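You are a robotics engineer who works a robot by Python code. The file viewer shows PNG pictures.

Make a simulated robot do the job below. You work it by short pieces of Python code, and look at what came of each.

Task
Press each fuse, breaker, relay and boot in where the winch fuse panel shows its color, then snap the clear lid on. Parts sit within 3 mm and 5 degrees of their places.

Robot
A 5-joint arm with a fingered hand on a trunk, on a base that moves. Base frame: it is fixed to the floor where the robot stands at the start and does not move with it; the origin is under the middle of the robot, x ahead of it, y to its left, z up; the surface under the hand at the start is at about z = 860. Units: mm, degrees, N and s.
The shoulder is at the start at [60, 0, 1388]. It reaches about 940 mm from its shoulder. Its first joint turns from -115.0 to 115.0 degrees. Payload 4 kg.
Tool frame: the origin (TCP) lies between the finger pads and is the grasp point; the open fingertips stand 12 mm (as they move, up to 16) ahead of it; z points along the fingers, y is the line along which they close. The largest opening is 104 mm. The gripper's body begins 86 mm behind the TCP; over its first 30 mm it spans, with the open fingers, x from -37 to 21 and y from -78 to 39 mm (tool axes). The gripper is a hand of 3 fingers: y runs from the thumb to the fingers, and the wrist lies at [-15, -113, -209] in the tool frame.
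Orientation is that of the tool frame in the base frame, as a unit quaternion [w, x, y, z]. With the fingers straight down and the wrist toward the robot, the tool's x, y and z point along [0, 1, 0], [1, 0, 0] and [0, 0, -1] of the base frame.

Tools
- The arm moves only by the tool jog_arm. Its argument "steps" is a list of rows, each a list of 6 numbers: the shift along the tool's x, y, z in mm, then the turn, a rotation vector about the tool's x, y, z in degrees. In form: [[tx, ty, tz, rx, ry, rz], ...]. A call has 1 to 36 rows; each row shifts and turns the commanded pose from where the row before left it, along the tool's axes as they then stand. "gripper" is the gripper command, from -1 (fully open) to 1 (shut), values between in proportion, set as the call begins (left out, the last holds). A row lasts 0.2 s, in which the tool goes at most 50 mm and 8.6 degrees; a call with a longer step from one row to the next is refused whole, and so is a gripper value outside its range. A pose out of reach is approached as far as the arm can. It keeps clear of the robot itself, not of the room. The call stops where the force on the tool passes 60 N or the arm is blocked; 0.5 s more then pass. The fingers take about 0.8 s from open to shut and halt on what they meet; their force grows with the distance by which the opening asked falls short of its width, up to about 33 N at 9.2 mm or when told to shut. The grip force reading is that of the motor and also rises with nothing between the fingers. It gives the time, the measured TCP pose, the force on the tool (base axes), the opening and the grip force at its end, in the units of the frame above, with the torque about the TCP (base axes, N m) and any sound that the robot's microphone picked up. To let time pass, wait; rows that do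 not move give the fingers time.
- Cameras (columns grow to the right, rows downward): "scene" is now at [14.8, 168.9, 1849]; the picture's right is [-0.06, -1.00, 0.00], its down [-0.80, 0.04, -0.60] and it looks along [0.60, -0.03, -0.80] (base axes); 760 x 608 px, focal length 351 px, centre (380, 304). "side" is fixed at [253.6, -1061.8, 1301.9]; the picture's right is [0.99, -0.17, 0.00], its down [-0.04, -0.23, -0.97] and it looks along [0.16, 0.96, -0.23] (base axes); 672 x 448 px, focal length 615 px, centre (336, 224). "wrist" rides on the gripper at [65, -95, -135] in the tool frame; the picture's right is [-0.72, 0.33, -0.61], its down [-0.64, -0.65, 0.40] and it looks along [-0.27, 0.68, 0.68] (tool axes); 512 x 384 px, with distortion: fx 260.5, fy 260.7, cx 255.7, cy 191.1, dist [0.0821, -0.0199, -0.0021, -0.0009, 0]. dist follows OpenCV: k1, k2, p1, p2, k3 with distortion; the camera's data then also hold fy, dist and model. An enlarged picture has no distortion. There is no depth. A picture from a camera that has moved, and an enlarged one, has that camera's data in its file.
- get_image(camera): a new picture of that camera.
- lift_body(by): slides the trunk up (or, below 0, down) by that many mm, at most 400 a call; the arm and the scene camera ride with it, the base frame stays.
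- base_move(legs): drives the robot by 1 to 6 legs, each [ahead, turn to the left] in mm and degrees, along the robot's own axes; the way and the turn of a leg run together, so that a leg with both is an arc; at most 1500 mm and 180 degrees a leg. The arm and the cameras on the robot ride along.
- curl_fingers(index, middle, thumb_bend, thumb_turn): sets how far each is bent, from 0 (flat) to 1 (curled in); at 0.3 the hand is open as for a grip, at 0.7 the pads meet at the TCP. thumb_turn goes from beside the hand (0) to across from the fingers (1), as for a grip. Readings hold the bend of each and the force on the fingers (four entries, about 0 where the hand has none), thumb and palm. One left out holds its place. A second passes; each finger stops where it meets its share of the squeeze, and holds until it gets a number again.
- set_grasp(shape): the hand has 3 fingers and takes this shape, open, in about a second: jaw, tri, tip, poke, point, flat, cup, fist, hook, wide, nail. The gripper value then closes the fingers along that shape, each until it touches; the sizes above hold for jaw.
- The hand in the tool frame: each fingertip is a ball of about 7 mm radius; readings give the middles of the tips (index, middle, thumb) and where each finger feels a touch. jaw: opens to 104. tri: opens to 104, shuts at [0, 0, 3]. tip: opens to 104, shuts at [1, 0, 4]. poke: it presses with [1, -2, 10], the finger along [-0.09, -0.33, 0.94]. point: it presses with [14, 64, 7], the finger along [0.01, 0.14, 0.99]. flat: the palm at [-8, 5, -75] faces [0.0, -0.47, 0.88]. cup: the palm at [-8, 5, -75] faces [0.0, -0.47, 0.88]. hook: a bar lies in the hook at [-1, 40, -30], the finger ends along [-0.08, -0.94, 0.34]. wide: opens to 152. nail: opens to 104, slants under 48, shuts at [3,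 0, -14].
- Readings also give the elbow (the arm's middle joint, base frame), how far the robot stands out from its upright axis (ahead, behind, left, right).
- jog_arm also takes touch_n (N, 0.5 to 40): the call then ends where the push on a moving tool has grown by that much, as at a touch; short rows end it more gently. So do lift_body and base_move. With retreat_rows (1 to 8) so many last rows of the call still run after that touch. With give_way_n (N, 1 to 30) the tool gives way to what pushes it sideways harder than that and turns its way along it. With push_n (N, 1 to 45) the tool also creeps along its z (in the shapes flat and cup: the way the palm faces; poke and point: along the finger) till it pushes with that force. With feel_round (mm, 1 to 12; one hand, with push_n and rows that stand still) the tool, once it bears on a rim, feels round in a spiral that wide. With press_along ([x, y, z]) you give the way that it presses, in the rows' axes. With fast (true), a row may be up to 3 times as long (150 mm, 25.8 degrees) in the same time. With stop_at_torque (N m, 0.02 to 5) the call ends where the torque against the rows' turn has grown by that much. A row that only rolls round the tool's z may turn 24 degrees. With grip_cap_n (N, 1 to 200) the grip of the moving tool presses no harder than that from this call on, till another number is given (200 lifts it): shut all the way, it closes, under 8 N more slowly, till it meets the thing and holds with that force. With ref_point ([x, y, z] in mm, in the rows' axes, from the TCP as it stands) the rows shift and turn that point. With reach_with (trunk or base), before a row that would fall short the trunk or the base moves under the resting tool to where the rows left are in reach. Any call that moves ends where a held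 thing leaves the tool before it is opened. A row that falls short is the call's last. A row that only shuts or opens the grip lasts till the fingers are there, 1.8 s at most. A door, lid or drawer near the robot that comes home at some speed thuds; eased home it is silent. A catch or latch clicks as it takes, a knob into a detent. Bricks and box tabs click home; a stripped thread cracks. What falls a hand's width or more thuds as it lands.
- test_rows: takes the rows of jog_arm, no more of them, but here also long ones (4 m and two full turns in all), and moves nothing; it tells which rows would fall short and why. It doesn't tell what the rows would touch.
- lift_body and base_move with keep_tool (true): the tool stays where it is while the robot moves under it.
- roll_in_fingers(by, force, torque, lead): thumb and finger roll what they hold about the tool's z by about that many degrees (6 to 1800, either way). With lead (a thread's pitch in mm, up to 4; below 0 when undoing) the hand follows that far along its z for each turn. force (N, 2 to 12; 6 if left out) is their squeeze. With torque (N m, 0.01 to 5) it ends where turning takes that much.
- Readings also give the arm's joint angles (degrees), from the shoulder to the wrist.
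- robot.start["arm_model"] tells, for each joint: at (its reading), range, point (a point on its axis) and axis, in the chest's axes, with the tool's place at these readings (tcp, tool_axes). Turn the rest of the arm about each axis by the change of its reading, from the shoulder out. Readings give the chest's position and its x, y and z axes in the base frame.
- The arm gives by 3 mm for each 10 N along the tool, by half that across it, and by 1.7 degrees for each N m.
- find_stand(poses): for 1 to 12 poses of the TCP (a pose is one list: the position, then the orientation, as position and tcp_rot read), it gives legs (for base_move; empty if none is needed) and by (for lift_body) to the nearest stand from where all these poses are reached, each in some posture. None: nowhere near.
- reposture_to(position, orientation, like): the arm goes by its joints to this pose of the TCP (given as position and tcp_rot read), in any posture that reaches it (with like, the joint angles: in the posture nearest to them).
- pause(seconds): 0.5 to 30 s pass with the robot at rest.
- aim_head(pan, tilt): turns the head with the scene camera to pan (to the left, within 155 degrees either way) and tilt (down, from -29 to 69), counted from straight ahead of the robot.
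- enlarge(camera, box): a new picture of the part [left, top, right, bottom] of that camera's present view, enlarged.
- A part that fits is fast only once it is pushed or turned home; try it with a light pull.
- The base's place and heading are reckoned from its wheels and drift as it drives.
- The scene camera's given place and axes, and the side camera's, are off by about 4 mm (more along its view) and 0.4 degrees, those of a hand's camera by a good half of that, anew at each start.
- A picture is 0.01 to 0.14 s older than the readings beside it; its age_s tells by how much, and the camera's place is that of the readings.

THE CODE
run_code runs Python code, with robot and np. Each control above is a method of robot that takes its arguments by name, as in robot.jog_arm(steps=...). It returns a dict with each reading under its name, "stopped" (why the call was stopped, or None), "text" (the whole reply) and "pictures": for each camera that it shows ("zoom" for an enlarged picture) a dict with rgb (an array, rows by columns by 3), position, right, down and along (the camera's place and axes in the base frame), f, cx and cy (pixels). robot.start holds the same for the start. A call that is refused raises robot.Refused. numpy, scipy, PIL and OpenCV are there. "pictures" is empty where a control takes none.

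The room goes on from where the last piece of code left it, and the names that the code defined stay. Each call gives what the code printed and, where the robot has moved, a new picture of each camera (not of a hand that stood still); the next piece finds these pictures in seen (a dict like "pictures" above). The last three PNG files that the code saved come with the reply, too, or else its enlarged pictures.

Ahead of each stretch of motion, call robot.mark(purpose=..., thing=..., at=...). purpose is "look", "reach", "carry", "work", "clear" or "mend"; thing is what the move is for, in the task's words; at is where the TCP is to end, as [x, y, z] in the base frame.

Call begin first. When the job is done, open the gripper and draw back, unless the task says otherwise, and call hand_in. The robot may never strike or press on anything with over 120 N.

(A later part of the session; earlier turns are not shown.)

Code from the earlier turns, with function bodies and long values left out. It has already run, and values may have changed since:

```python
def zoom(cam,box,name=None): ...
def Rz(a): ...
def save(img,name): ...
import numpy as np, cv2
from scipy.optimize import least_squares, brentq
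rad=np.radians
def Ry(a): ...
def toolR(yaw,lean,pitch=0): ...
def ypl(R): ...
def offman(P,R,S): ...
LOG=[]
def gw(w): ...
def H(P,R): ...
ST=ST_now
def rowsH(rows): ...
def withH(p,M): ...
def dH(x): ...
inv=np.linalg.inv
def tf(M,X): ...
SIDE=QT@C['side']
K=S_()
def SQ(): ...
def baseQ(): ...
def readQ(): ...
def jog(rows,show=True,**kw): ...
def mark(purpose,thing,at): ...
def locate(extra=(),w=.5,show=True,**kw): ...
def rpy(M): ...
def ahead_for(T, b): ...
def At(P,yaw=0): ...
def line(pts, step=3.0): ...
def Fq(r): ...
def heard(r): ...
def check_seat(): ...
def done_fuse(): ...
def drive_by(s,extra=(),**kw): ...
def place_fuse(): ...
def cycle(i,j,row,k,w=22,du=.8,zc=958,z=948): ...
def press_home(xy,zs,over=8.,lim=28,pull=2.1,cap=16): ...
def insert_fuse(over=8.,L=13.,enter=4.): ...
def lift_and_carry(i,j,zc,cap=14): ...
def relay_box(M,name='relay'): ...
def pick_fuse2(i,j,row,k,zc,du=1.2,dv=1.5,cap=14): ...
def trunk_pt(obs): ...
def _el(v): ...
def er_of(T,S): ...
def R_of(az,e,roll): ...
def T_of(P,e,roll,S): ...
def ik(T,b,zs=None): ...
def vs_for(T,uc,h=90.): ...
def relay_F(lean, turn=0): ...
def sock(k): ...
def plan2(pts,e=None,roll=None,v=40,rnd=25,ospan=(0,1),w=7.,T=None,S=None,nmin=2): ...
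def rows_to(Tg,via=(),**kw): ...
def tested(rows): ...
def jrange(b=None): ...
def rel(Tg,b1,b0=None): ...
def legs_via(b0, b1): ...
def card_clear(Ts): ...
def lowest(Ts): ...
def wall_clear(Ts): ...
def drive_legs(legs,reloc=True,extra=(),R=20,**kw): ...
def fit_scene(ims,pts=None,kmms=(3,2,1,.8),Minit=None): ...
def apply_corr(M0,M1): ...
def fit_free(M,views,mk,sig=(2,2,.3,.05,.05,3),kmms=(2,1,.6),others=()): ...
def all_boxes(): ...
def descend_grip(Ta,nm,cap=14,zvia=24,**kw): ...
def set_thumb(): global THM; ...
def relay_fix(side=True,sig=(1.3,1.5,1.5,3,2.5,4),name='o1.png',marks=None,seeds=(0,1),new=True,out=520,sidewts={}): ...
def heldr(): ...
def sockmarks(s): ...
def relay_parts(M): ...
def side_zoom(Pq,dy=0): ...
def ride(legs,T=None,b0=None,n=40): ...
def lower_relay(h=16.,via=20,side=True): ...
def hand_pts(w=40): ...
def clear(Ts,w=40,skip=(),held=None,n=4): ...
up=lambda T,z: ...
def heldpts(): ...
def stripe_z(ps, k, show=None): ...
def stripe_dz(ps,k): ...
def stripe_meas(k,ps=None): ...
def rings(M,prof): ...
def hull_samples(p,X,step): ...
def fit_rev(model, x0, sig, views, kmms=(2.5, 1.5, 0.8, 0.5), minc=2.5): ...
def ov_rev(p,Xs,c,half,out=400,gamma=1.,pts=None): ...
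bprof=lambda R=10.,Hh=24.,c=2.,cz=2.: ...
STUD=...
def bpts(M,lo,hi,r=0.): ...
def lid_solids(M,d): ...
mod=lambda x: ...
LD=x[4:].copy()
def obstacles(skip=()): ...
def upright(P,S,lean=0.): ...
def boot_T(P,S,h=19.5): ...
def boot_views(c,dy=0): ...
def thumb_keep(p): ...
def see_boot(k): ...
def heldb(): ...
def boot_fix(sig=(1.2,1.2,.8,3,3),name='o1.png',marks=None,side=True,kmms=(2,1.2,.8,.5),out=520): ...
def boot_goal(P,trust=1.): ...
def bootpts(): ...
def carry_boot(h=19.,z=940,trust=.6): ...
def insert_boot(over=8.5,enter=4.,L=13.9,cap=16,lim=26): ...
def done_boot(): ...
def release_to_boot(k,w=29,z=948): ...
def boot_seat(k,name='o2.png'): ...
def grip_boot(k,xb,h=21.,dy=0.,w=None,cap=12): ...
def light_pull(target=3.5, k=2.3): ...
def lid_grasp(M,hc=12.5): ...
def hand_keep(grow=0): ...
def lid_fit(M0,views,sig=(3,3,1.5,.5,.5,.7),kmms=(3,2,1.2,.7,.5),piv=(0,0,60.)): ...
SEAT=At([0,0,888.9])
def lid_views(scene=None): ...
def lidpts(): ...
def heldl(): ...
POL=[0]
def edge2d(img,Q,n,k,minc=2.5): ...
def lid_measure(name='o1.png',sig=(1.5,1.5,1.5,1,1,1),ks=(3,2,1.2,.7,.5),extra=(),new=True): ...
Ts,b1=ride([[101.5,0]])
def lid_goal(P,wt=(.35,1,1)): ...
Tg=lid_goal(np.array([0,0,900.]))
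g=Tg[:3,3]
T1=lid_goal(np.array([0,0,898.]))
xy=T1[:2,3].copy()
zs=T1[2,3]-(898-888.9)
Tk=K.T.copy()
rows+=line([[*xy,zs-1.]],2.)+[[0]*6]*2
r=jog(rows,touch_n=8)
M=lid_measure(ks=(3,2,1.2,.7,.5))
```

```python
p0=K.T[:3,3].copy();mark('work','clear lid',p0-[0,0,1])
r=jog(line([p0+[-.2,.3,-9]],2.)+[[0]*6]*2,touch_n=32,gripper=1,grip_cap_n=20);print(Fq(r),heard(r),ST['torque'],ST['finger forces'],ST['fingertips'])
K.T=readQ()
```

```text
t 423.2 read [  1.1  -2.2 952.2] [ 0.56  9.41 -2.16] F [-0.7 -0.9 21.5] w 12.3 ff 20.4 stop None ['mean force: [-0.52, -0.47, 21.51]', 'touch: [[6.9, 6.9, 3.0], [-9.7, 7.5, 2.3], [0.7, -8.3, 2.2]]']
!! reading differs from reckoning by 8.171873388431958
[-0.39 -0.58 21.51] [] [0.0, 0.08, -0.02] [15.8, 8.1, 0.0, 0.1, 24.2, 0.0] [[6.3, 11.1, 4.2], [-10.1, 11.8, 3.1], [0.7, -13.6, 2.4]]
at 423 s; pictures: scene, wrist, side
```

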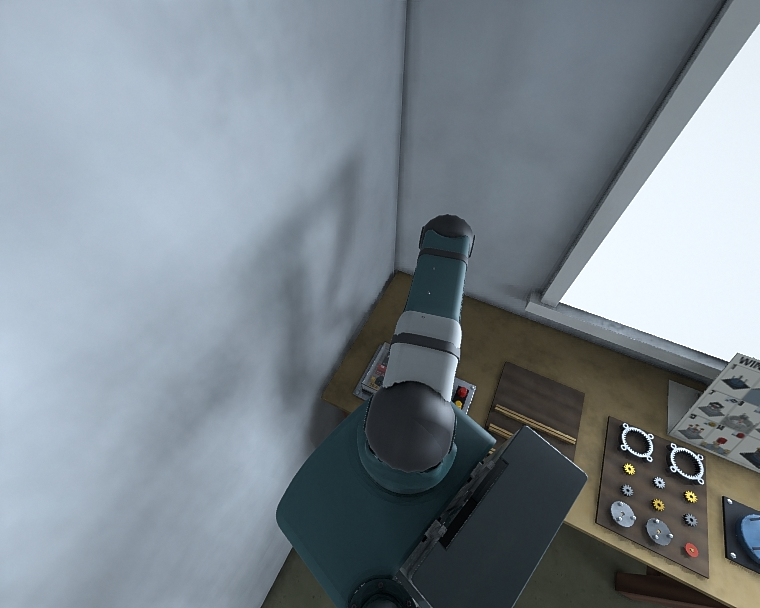

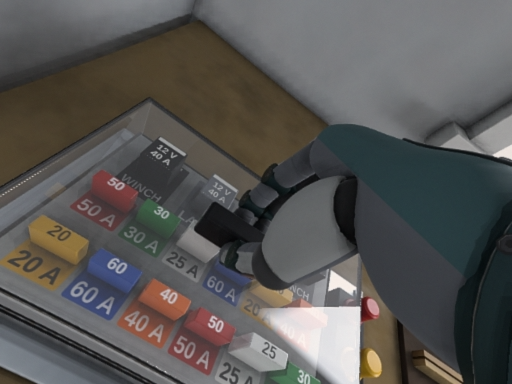

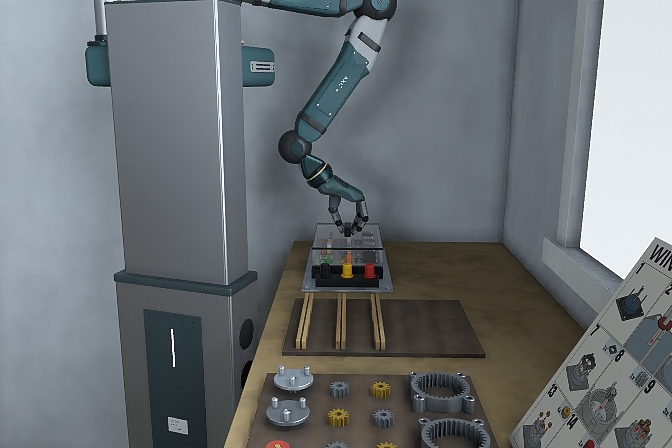

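```python
p0=K.T[:3,3].copy()
r=jog(line([p0+[0,0,-8]],2.)+[[0]*6]*2,touch_n=22);print(Fq(r),heard(r),ST['torque'],ST['finger forces'],ST['fingertips'])
K.T=readQ()
psl=withH(zoom('side',[292,212,404,287]),SIDE);save(cv2.resize(psl['rgb'],None,fx=2,fy=2,interpolation=cv2.INTER_CUBIC),'o1.png')
```

```text
t 424.6 read [  1.49  -0.87 948.7 ] [ 0.48  9.58 -2.3 ] F [-1.92 -1.82 37.4 ] w 13.5 ff 20.0 stop None ['mean force: [-1.95, -1.22, 36.85]', 'touch: [[7.4, 7.1, 3.4], [-10.9, 7.6, 2.1], [0.9, -8.8, 2.4]]', 'heard: snap']
!! reading differs from reckoning by 4.709708795289976
[-1.6  -1.66 36.85] ['heard: snap'] [0.06, 0.12, -0.02] [17.1, 8.8, 0.0, 0.1, 27.5, 0.0] [[6.9, 11.3, 2.9], [-9.1, 11.0, 3.9], [0.3, -13.8, 2.1]]
at 425 s; pictures: scene, wrist, side, o1.png
```

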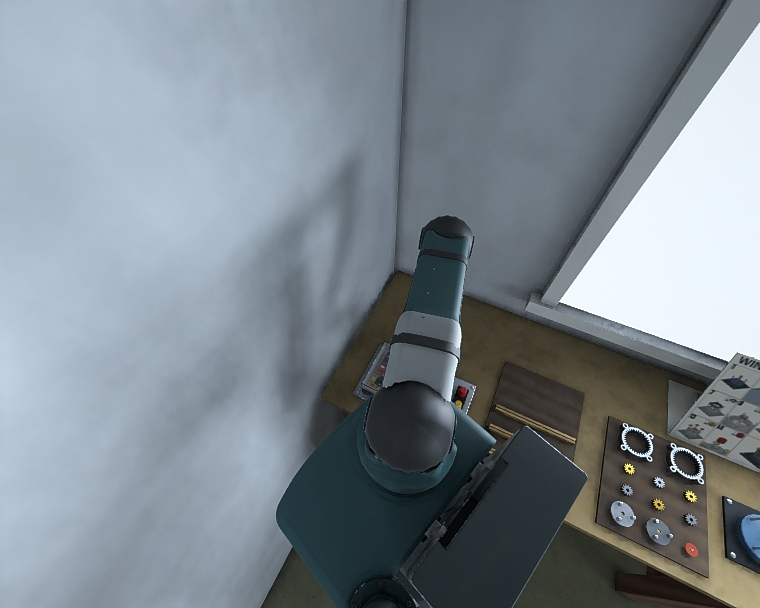

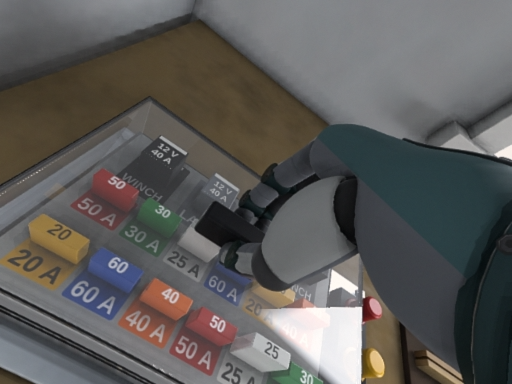

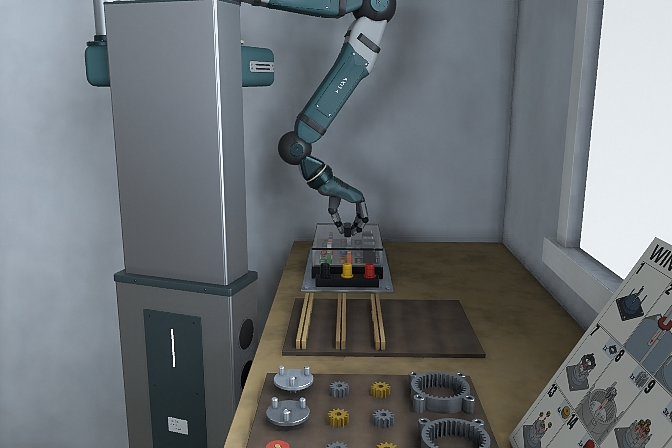

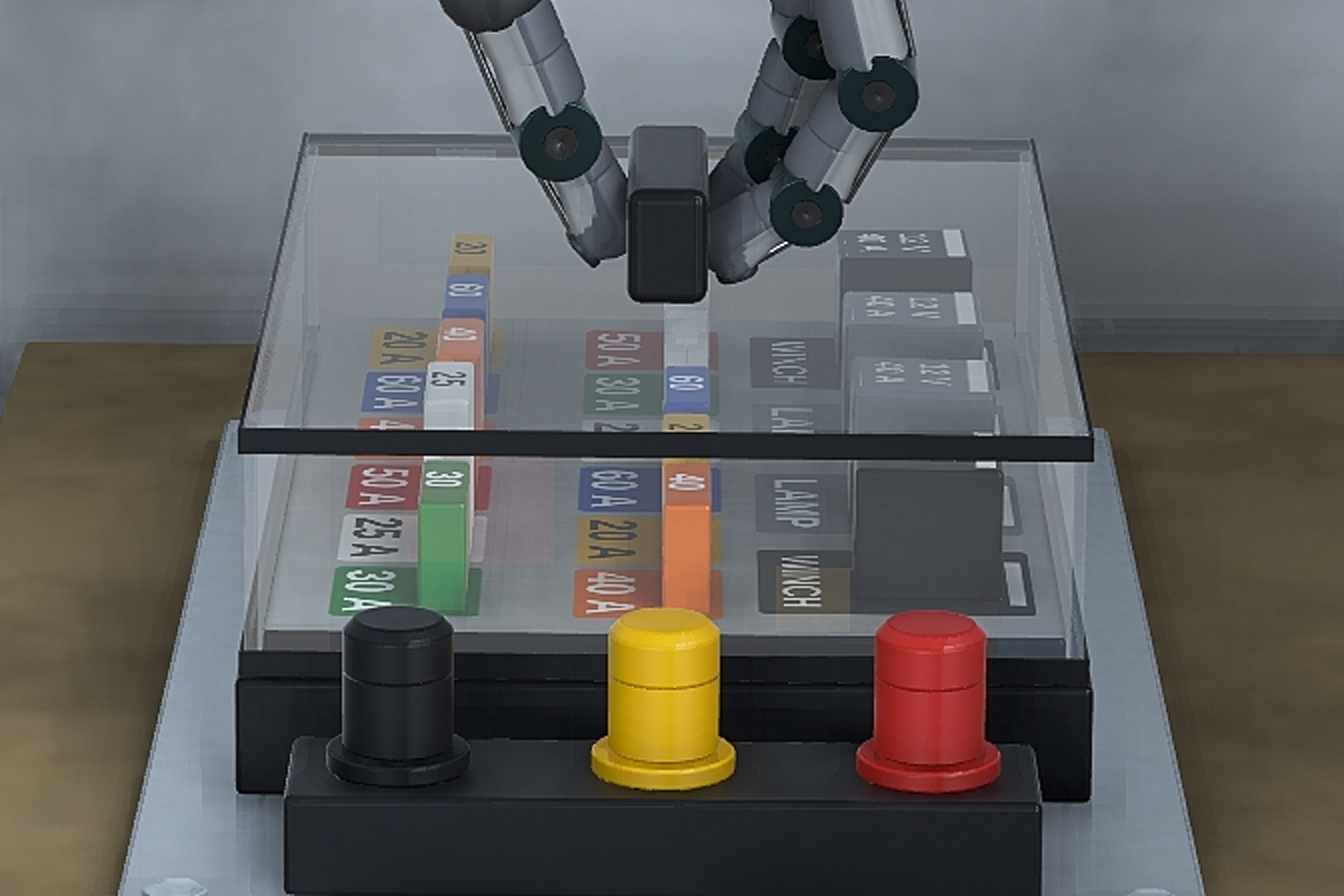

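```python
f=Fq(LOG[-1]);hs=[]
for aim,k in ((0,2.55),(-6,2.4),(-6,2.4)):
    dz=(f[2]-aim)/k
    if dz<.3: continue
    p=K.T[:3,3].copy();r=jog(line([p+[0,0,dz]],5)+[[0]*6]*2,show=False,grip_cap_n=16,gripper=1);f=Fq(r);K.T=readQ();hs+=heard(r);print('up',round(dz,1),'force',f,heard(r))
    if hs or f[2]<-4.8: break
psl=withH(zoom('side',[292,212,404,287]),SIDE);Ms,xs,qs=lid_fit(SEAT,[(psl,None,1.)],sig=(2,.03,2,1,1,1),kmms=(2,1.2,.7,.5));print(Ms[:3,3],rpy(Ms),qs)
save(ov_rev(psl,lid_solids(Ms,LD),tf(Ms,[0,0,25])[0],100,1100,.7)[150:950],'o1.png')
```

```text
!! reading differs from reckoning by 9.764947361510998
up 14.5 force [-0.56  1.69  3.5 ] []
!! reading differs from reckoning by 5.426507991448127
up 4.0 force [ 0.04  1.35 -4.4 ] []
up 0.7 force [-0.49  0.55 -6.42] []
[  0.     0.52 888.71] [ 0.5  -0.04 -0.16] [(411, 0.05), (304, 0.08), (84, 0.29)]
at 427 s; pictures: scene, wrist, side, o1.png
```

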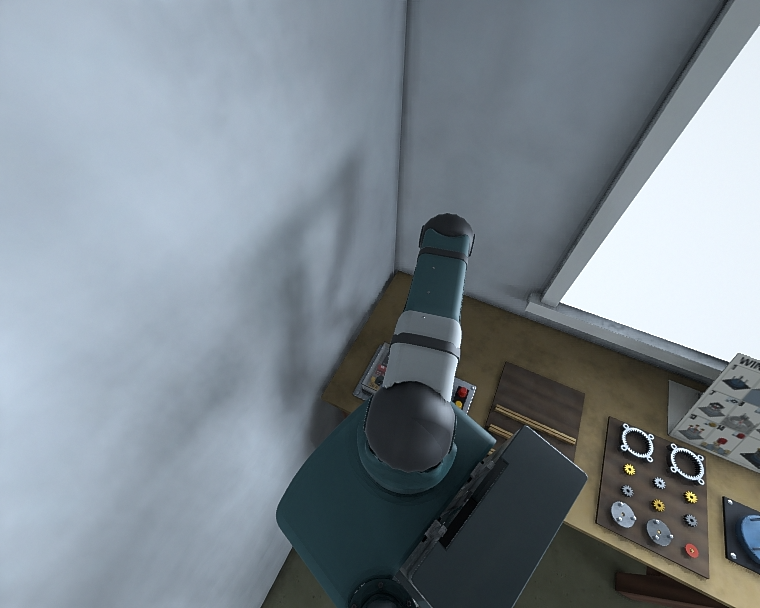

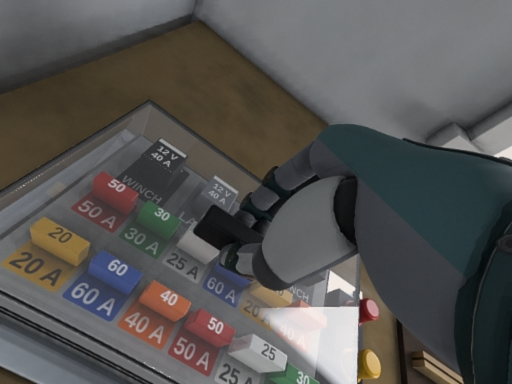

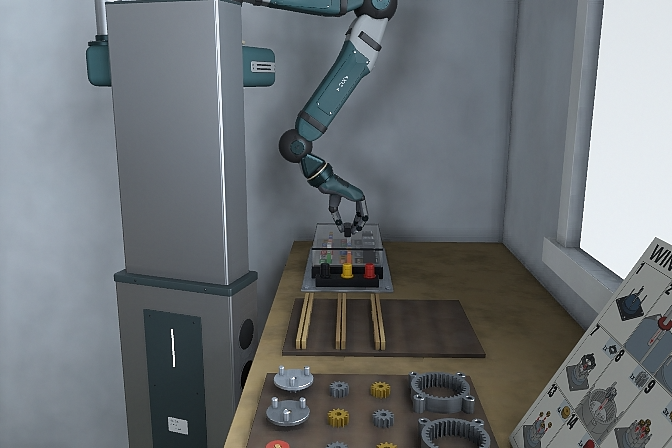

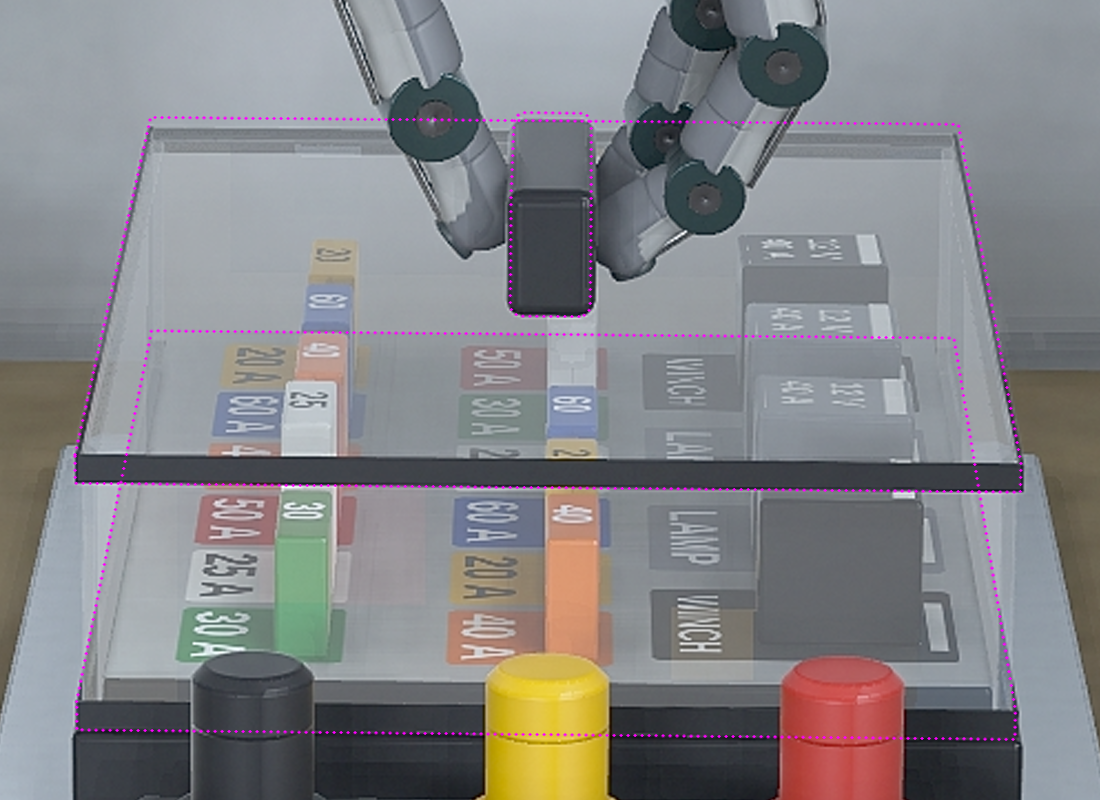

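```python
K.T=up(readQ(),2.7);p0=K.T[:3,3].copy();Te=upright(np.array([110,-330,1050.]),SQ());mark('clear','clear lid',Te[:3,3])
jog([[0]*6]*2+line([p0+[0,0,12],p0+[4,0,42]],15),gripper=gw(32));print(heard(LOG[-1]))
rows=rows_to(Te,via=[p0+[30,-40,75]],v=45,w=8,rnd=40);print(len(rows),jrange());t=tested(rows);print(t);assert t.startswith('every')
jog(rows,gripper=-1);print(heard(LOG[-1]))
zs=[zoom('scene',[335,315,485,435]),zoom('scene',[350,325,430,389])]
psl=withH(zoom('side',[292,212,404,287]),SIDE)
save(cv2.resize(zs[0]['rgb'],None,fx=1.6,fy=1.6,interpolation=cv2.INTER_CUBIC),'o1.png');save(cv2.resize(psl['rgb'],None,fx=1.8,fy=1.8,interpolation=cv2.INTER_CUBIC),'o2.png')
```

```text
t 430.6 read [  5.61  -1.28 994.4 ] [ 0.51  9.29 -1.92] F [-0.02  0.51  0.1 ] w 30.8 ff 0.0 stop None []
[]
10 [[ 59.46  58.5  121.9  -74.77   0.04 302.82  -0.  ]
 [105.82  76.82 140.93 -37.39  14.64 402.5   -0.  ]]
every row is in reach
t 433.2 read [ 108.47 -330.78 1050.  ] [-34.13  -0.21   0.08] F [-0.34 -0.29  0.2 ] w 101.2 ff 0.1 stop None []
[]
at 433 s; pictures: scene, wrist, side, o1.png, o2.png
```

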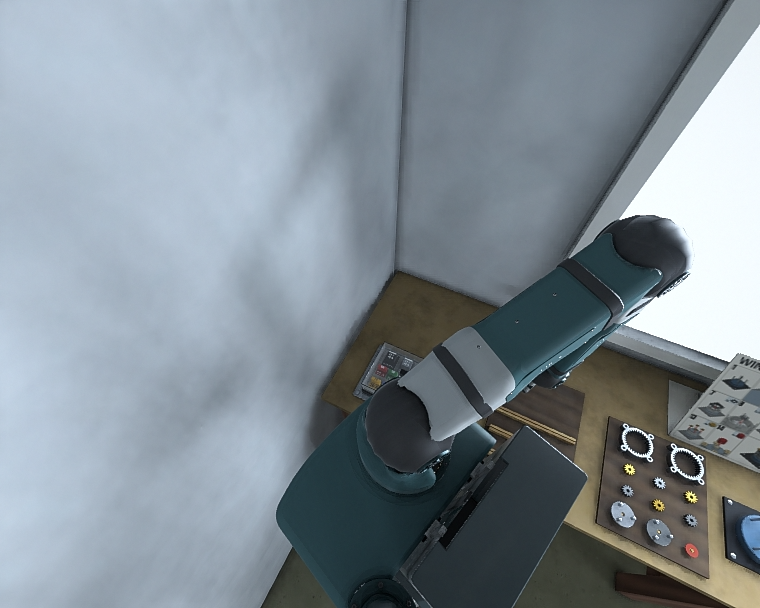

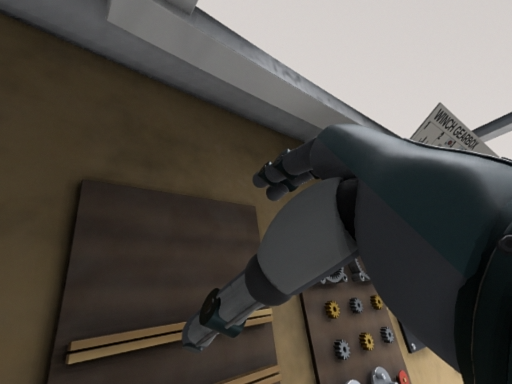

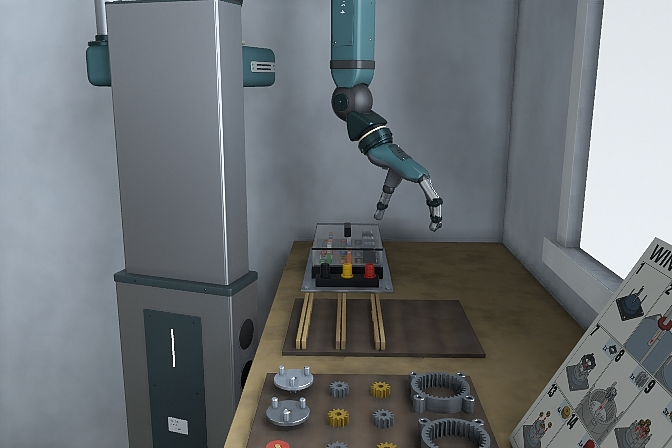

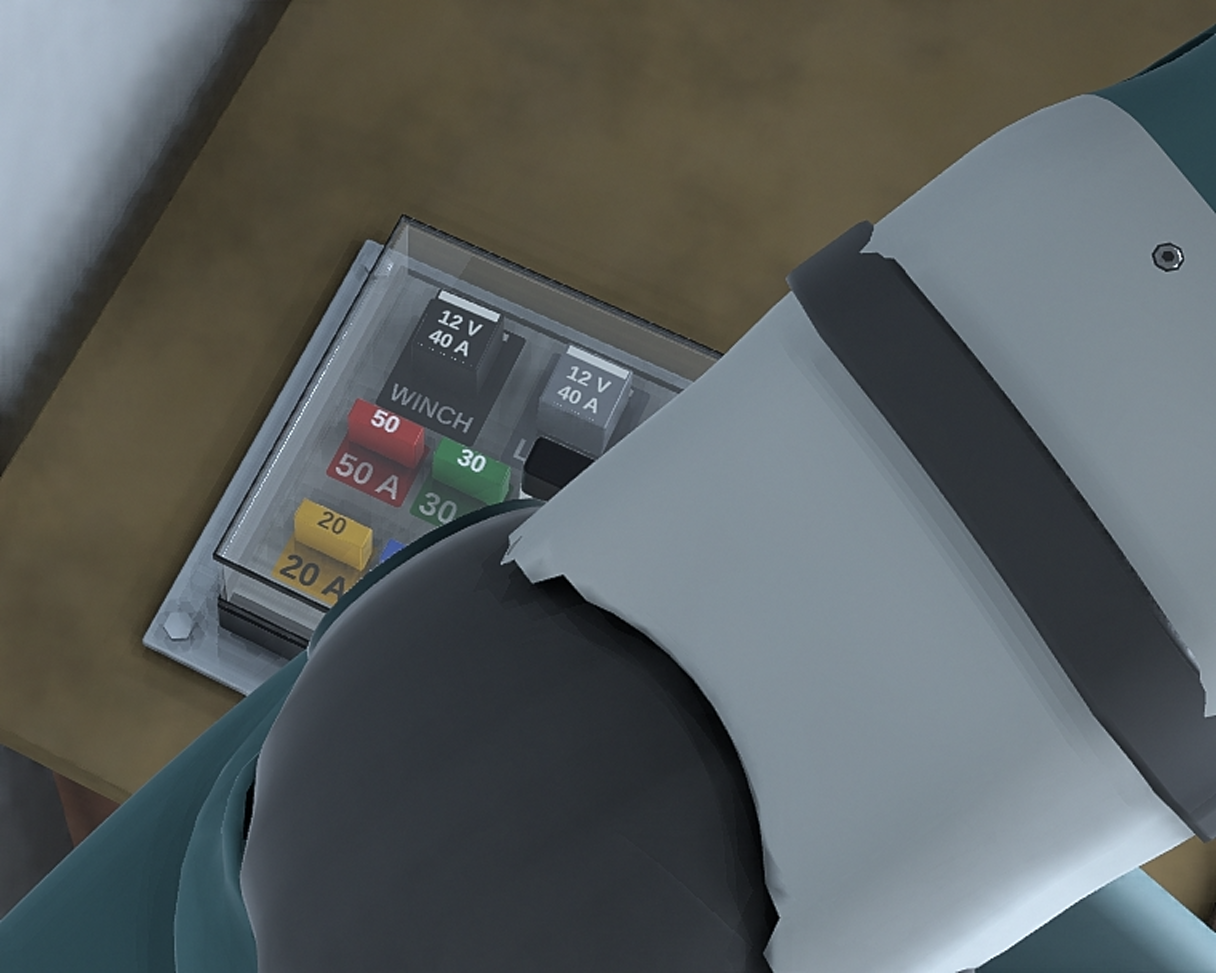

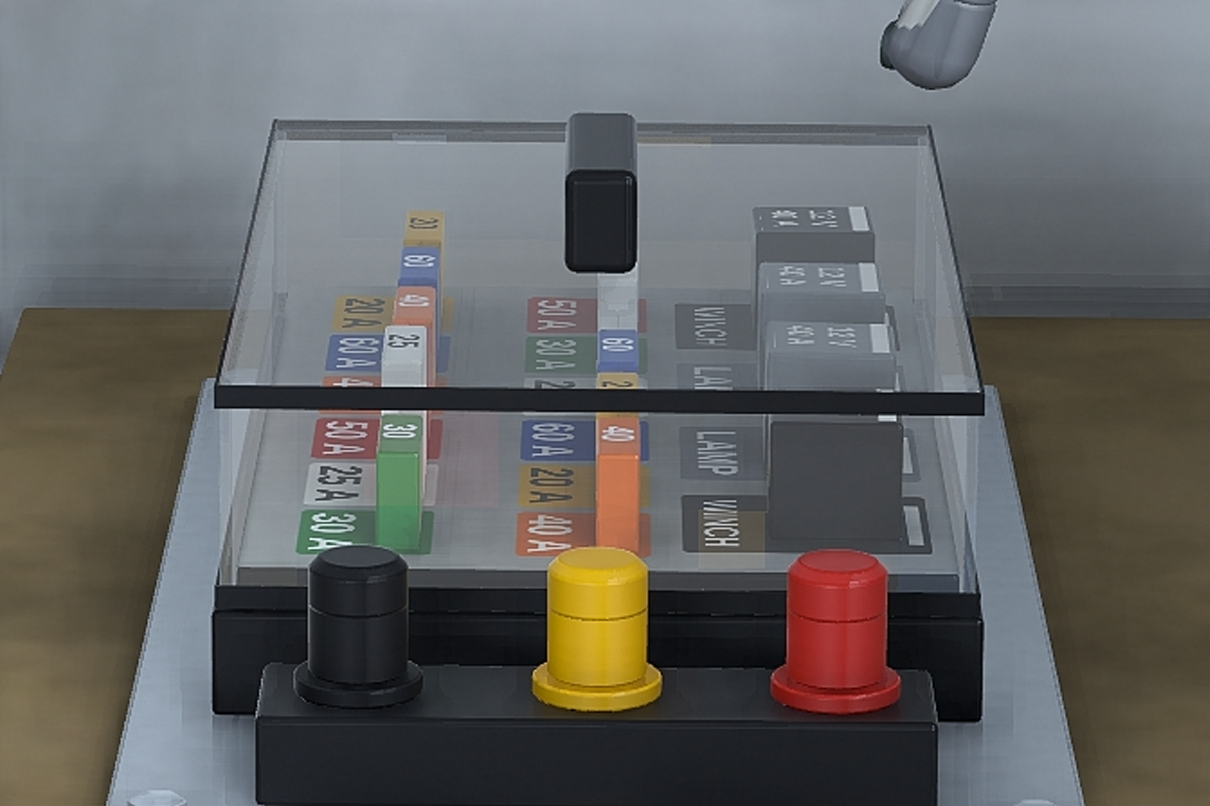

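```python
Ms,xs,qs=lid_fit(At([0,0,888.4]),[(psl,None,1.)],sig=(1,.01,1,.3,.3,.4),kmms=(1.2,.8,.5));print('lid',Ms[:3,3],rpy(Ms),qs)
POL[0]=0
ims=[boot_seat(k,None) for k in STUD]
save(ov_rev(psl,lid_solids(Ms,LD),tf(Ms,[0,0,25])[0],100,1100,.7)[150:950],'o1.png')
print('largest force logged',max(np.linalg.norm(r['wrist_force']) for r in LOG if 'wrist_force' in r))
print([(r['t'],l) for r in LOG for l in r['text'].split('\n') if l.startswith('heard')])
```

```text
lid [ -0.15  -0.07 887.7 ] [-0.07  0.25  0.35] [(520, 0.05), (222, 0.25), (83, 0.32)]
black boot seat du,dz,tilt [-0.41  0.13  2.41] [(107, 0.14)]
yellow boot seat du,dz,tilt [-0.36  0.55  1.19] [(107, 0.08)]
red boot seat du,dz,tilt [-0.59  0.53  2.1 ] [(106, 0.11)]
largest force logged 37.49319938335484
[(21.7, 'heard: snap'), (49.5, 'heard: snap'), (66.0, 'heard: snap'), (84.1, 'heard: snap'), (100.8, 'heard: snap'), (119.3, 'heard: snap'), (138.1, 'heard: snap'), (155.6, 'heard: snap'), (173.2, 'heard: snap'), (190.1, 'heard: snap'), (207.2, 'heard: snap'), (224.6, 'heard: snap'), (276.4, 'heard: snap'), (301.2, 'heard: snap'), (323.6, 'heard: snap'), (352.2, 'heard: snap'), (368.3, 'heard: snap'), (369.2, 'heard: pop'), (373.6, 'heard: snap'), (388.4, 'heard: snap'), (403.7, 'heard: snap'), (424.6, 'heard: snap')]
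at 433 s; pictures: o1.png
```

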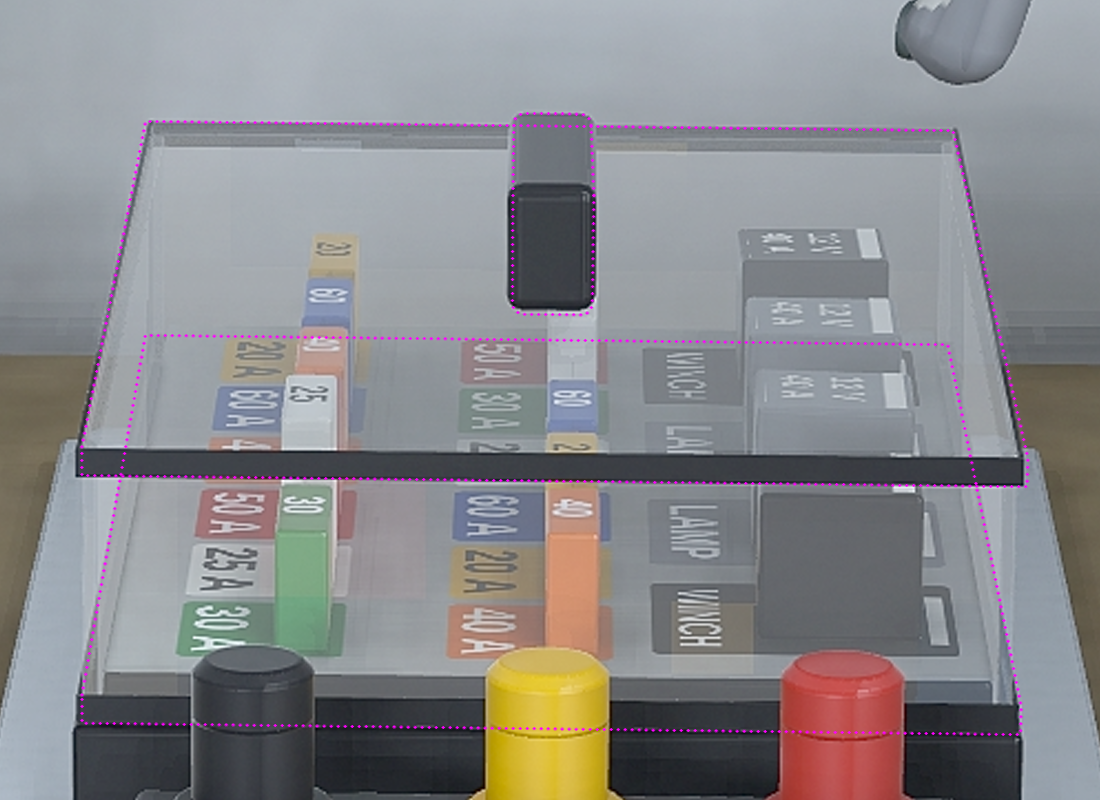

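Request:
hand_in()

```text
Handed in.
```

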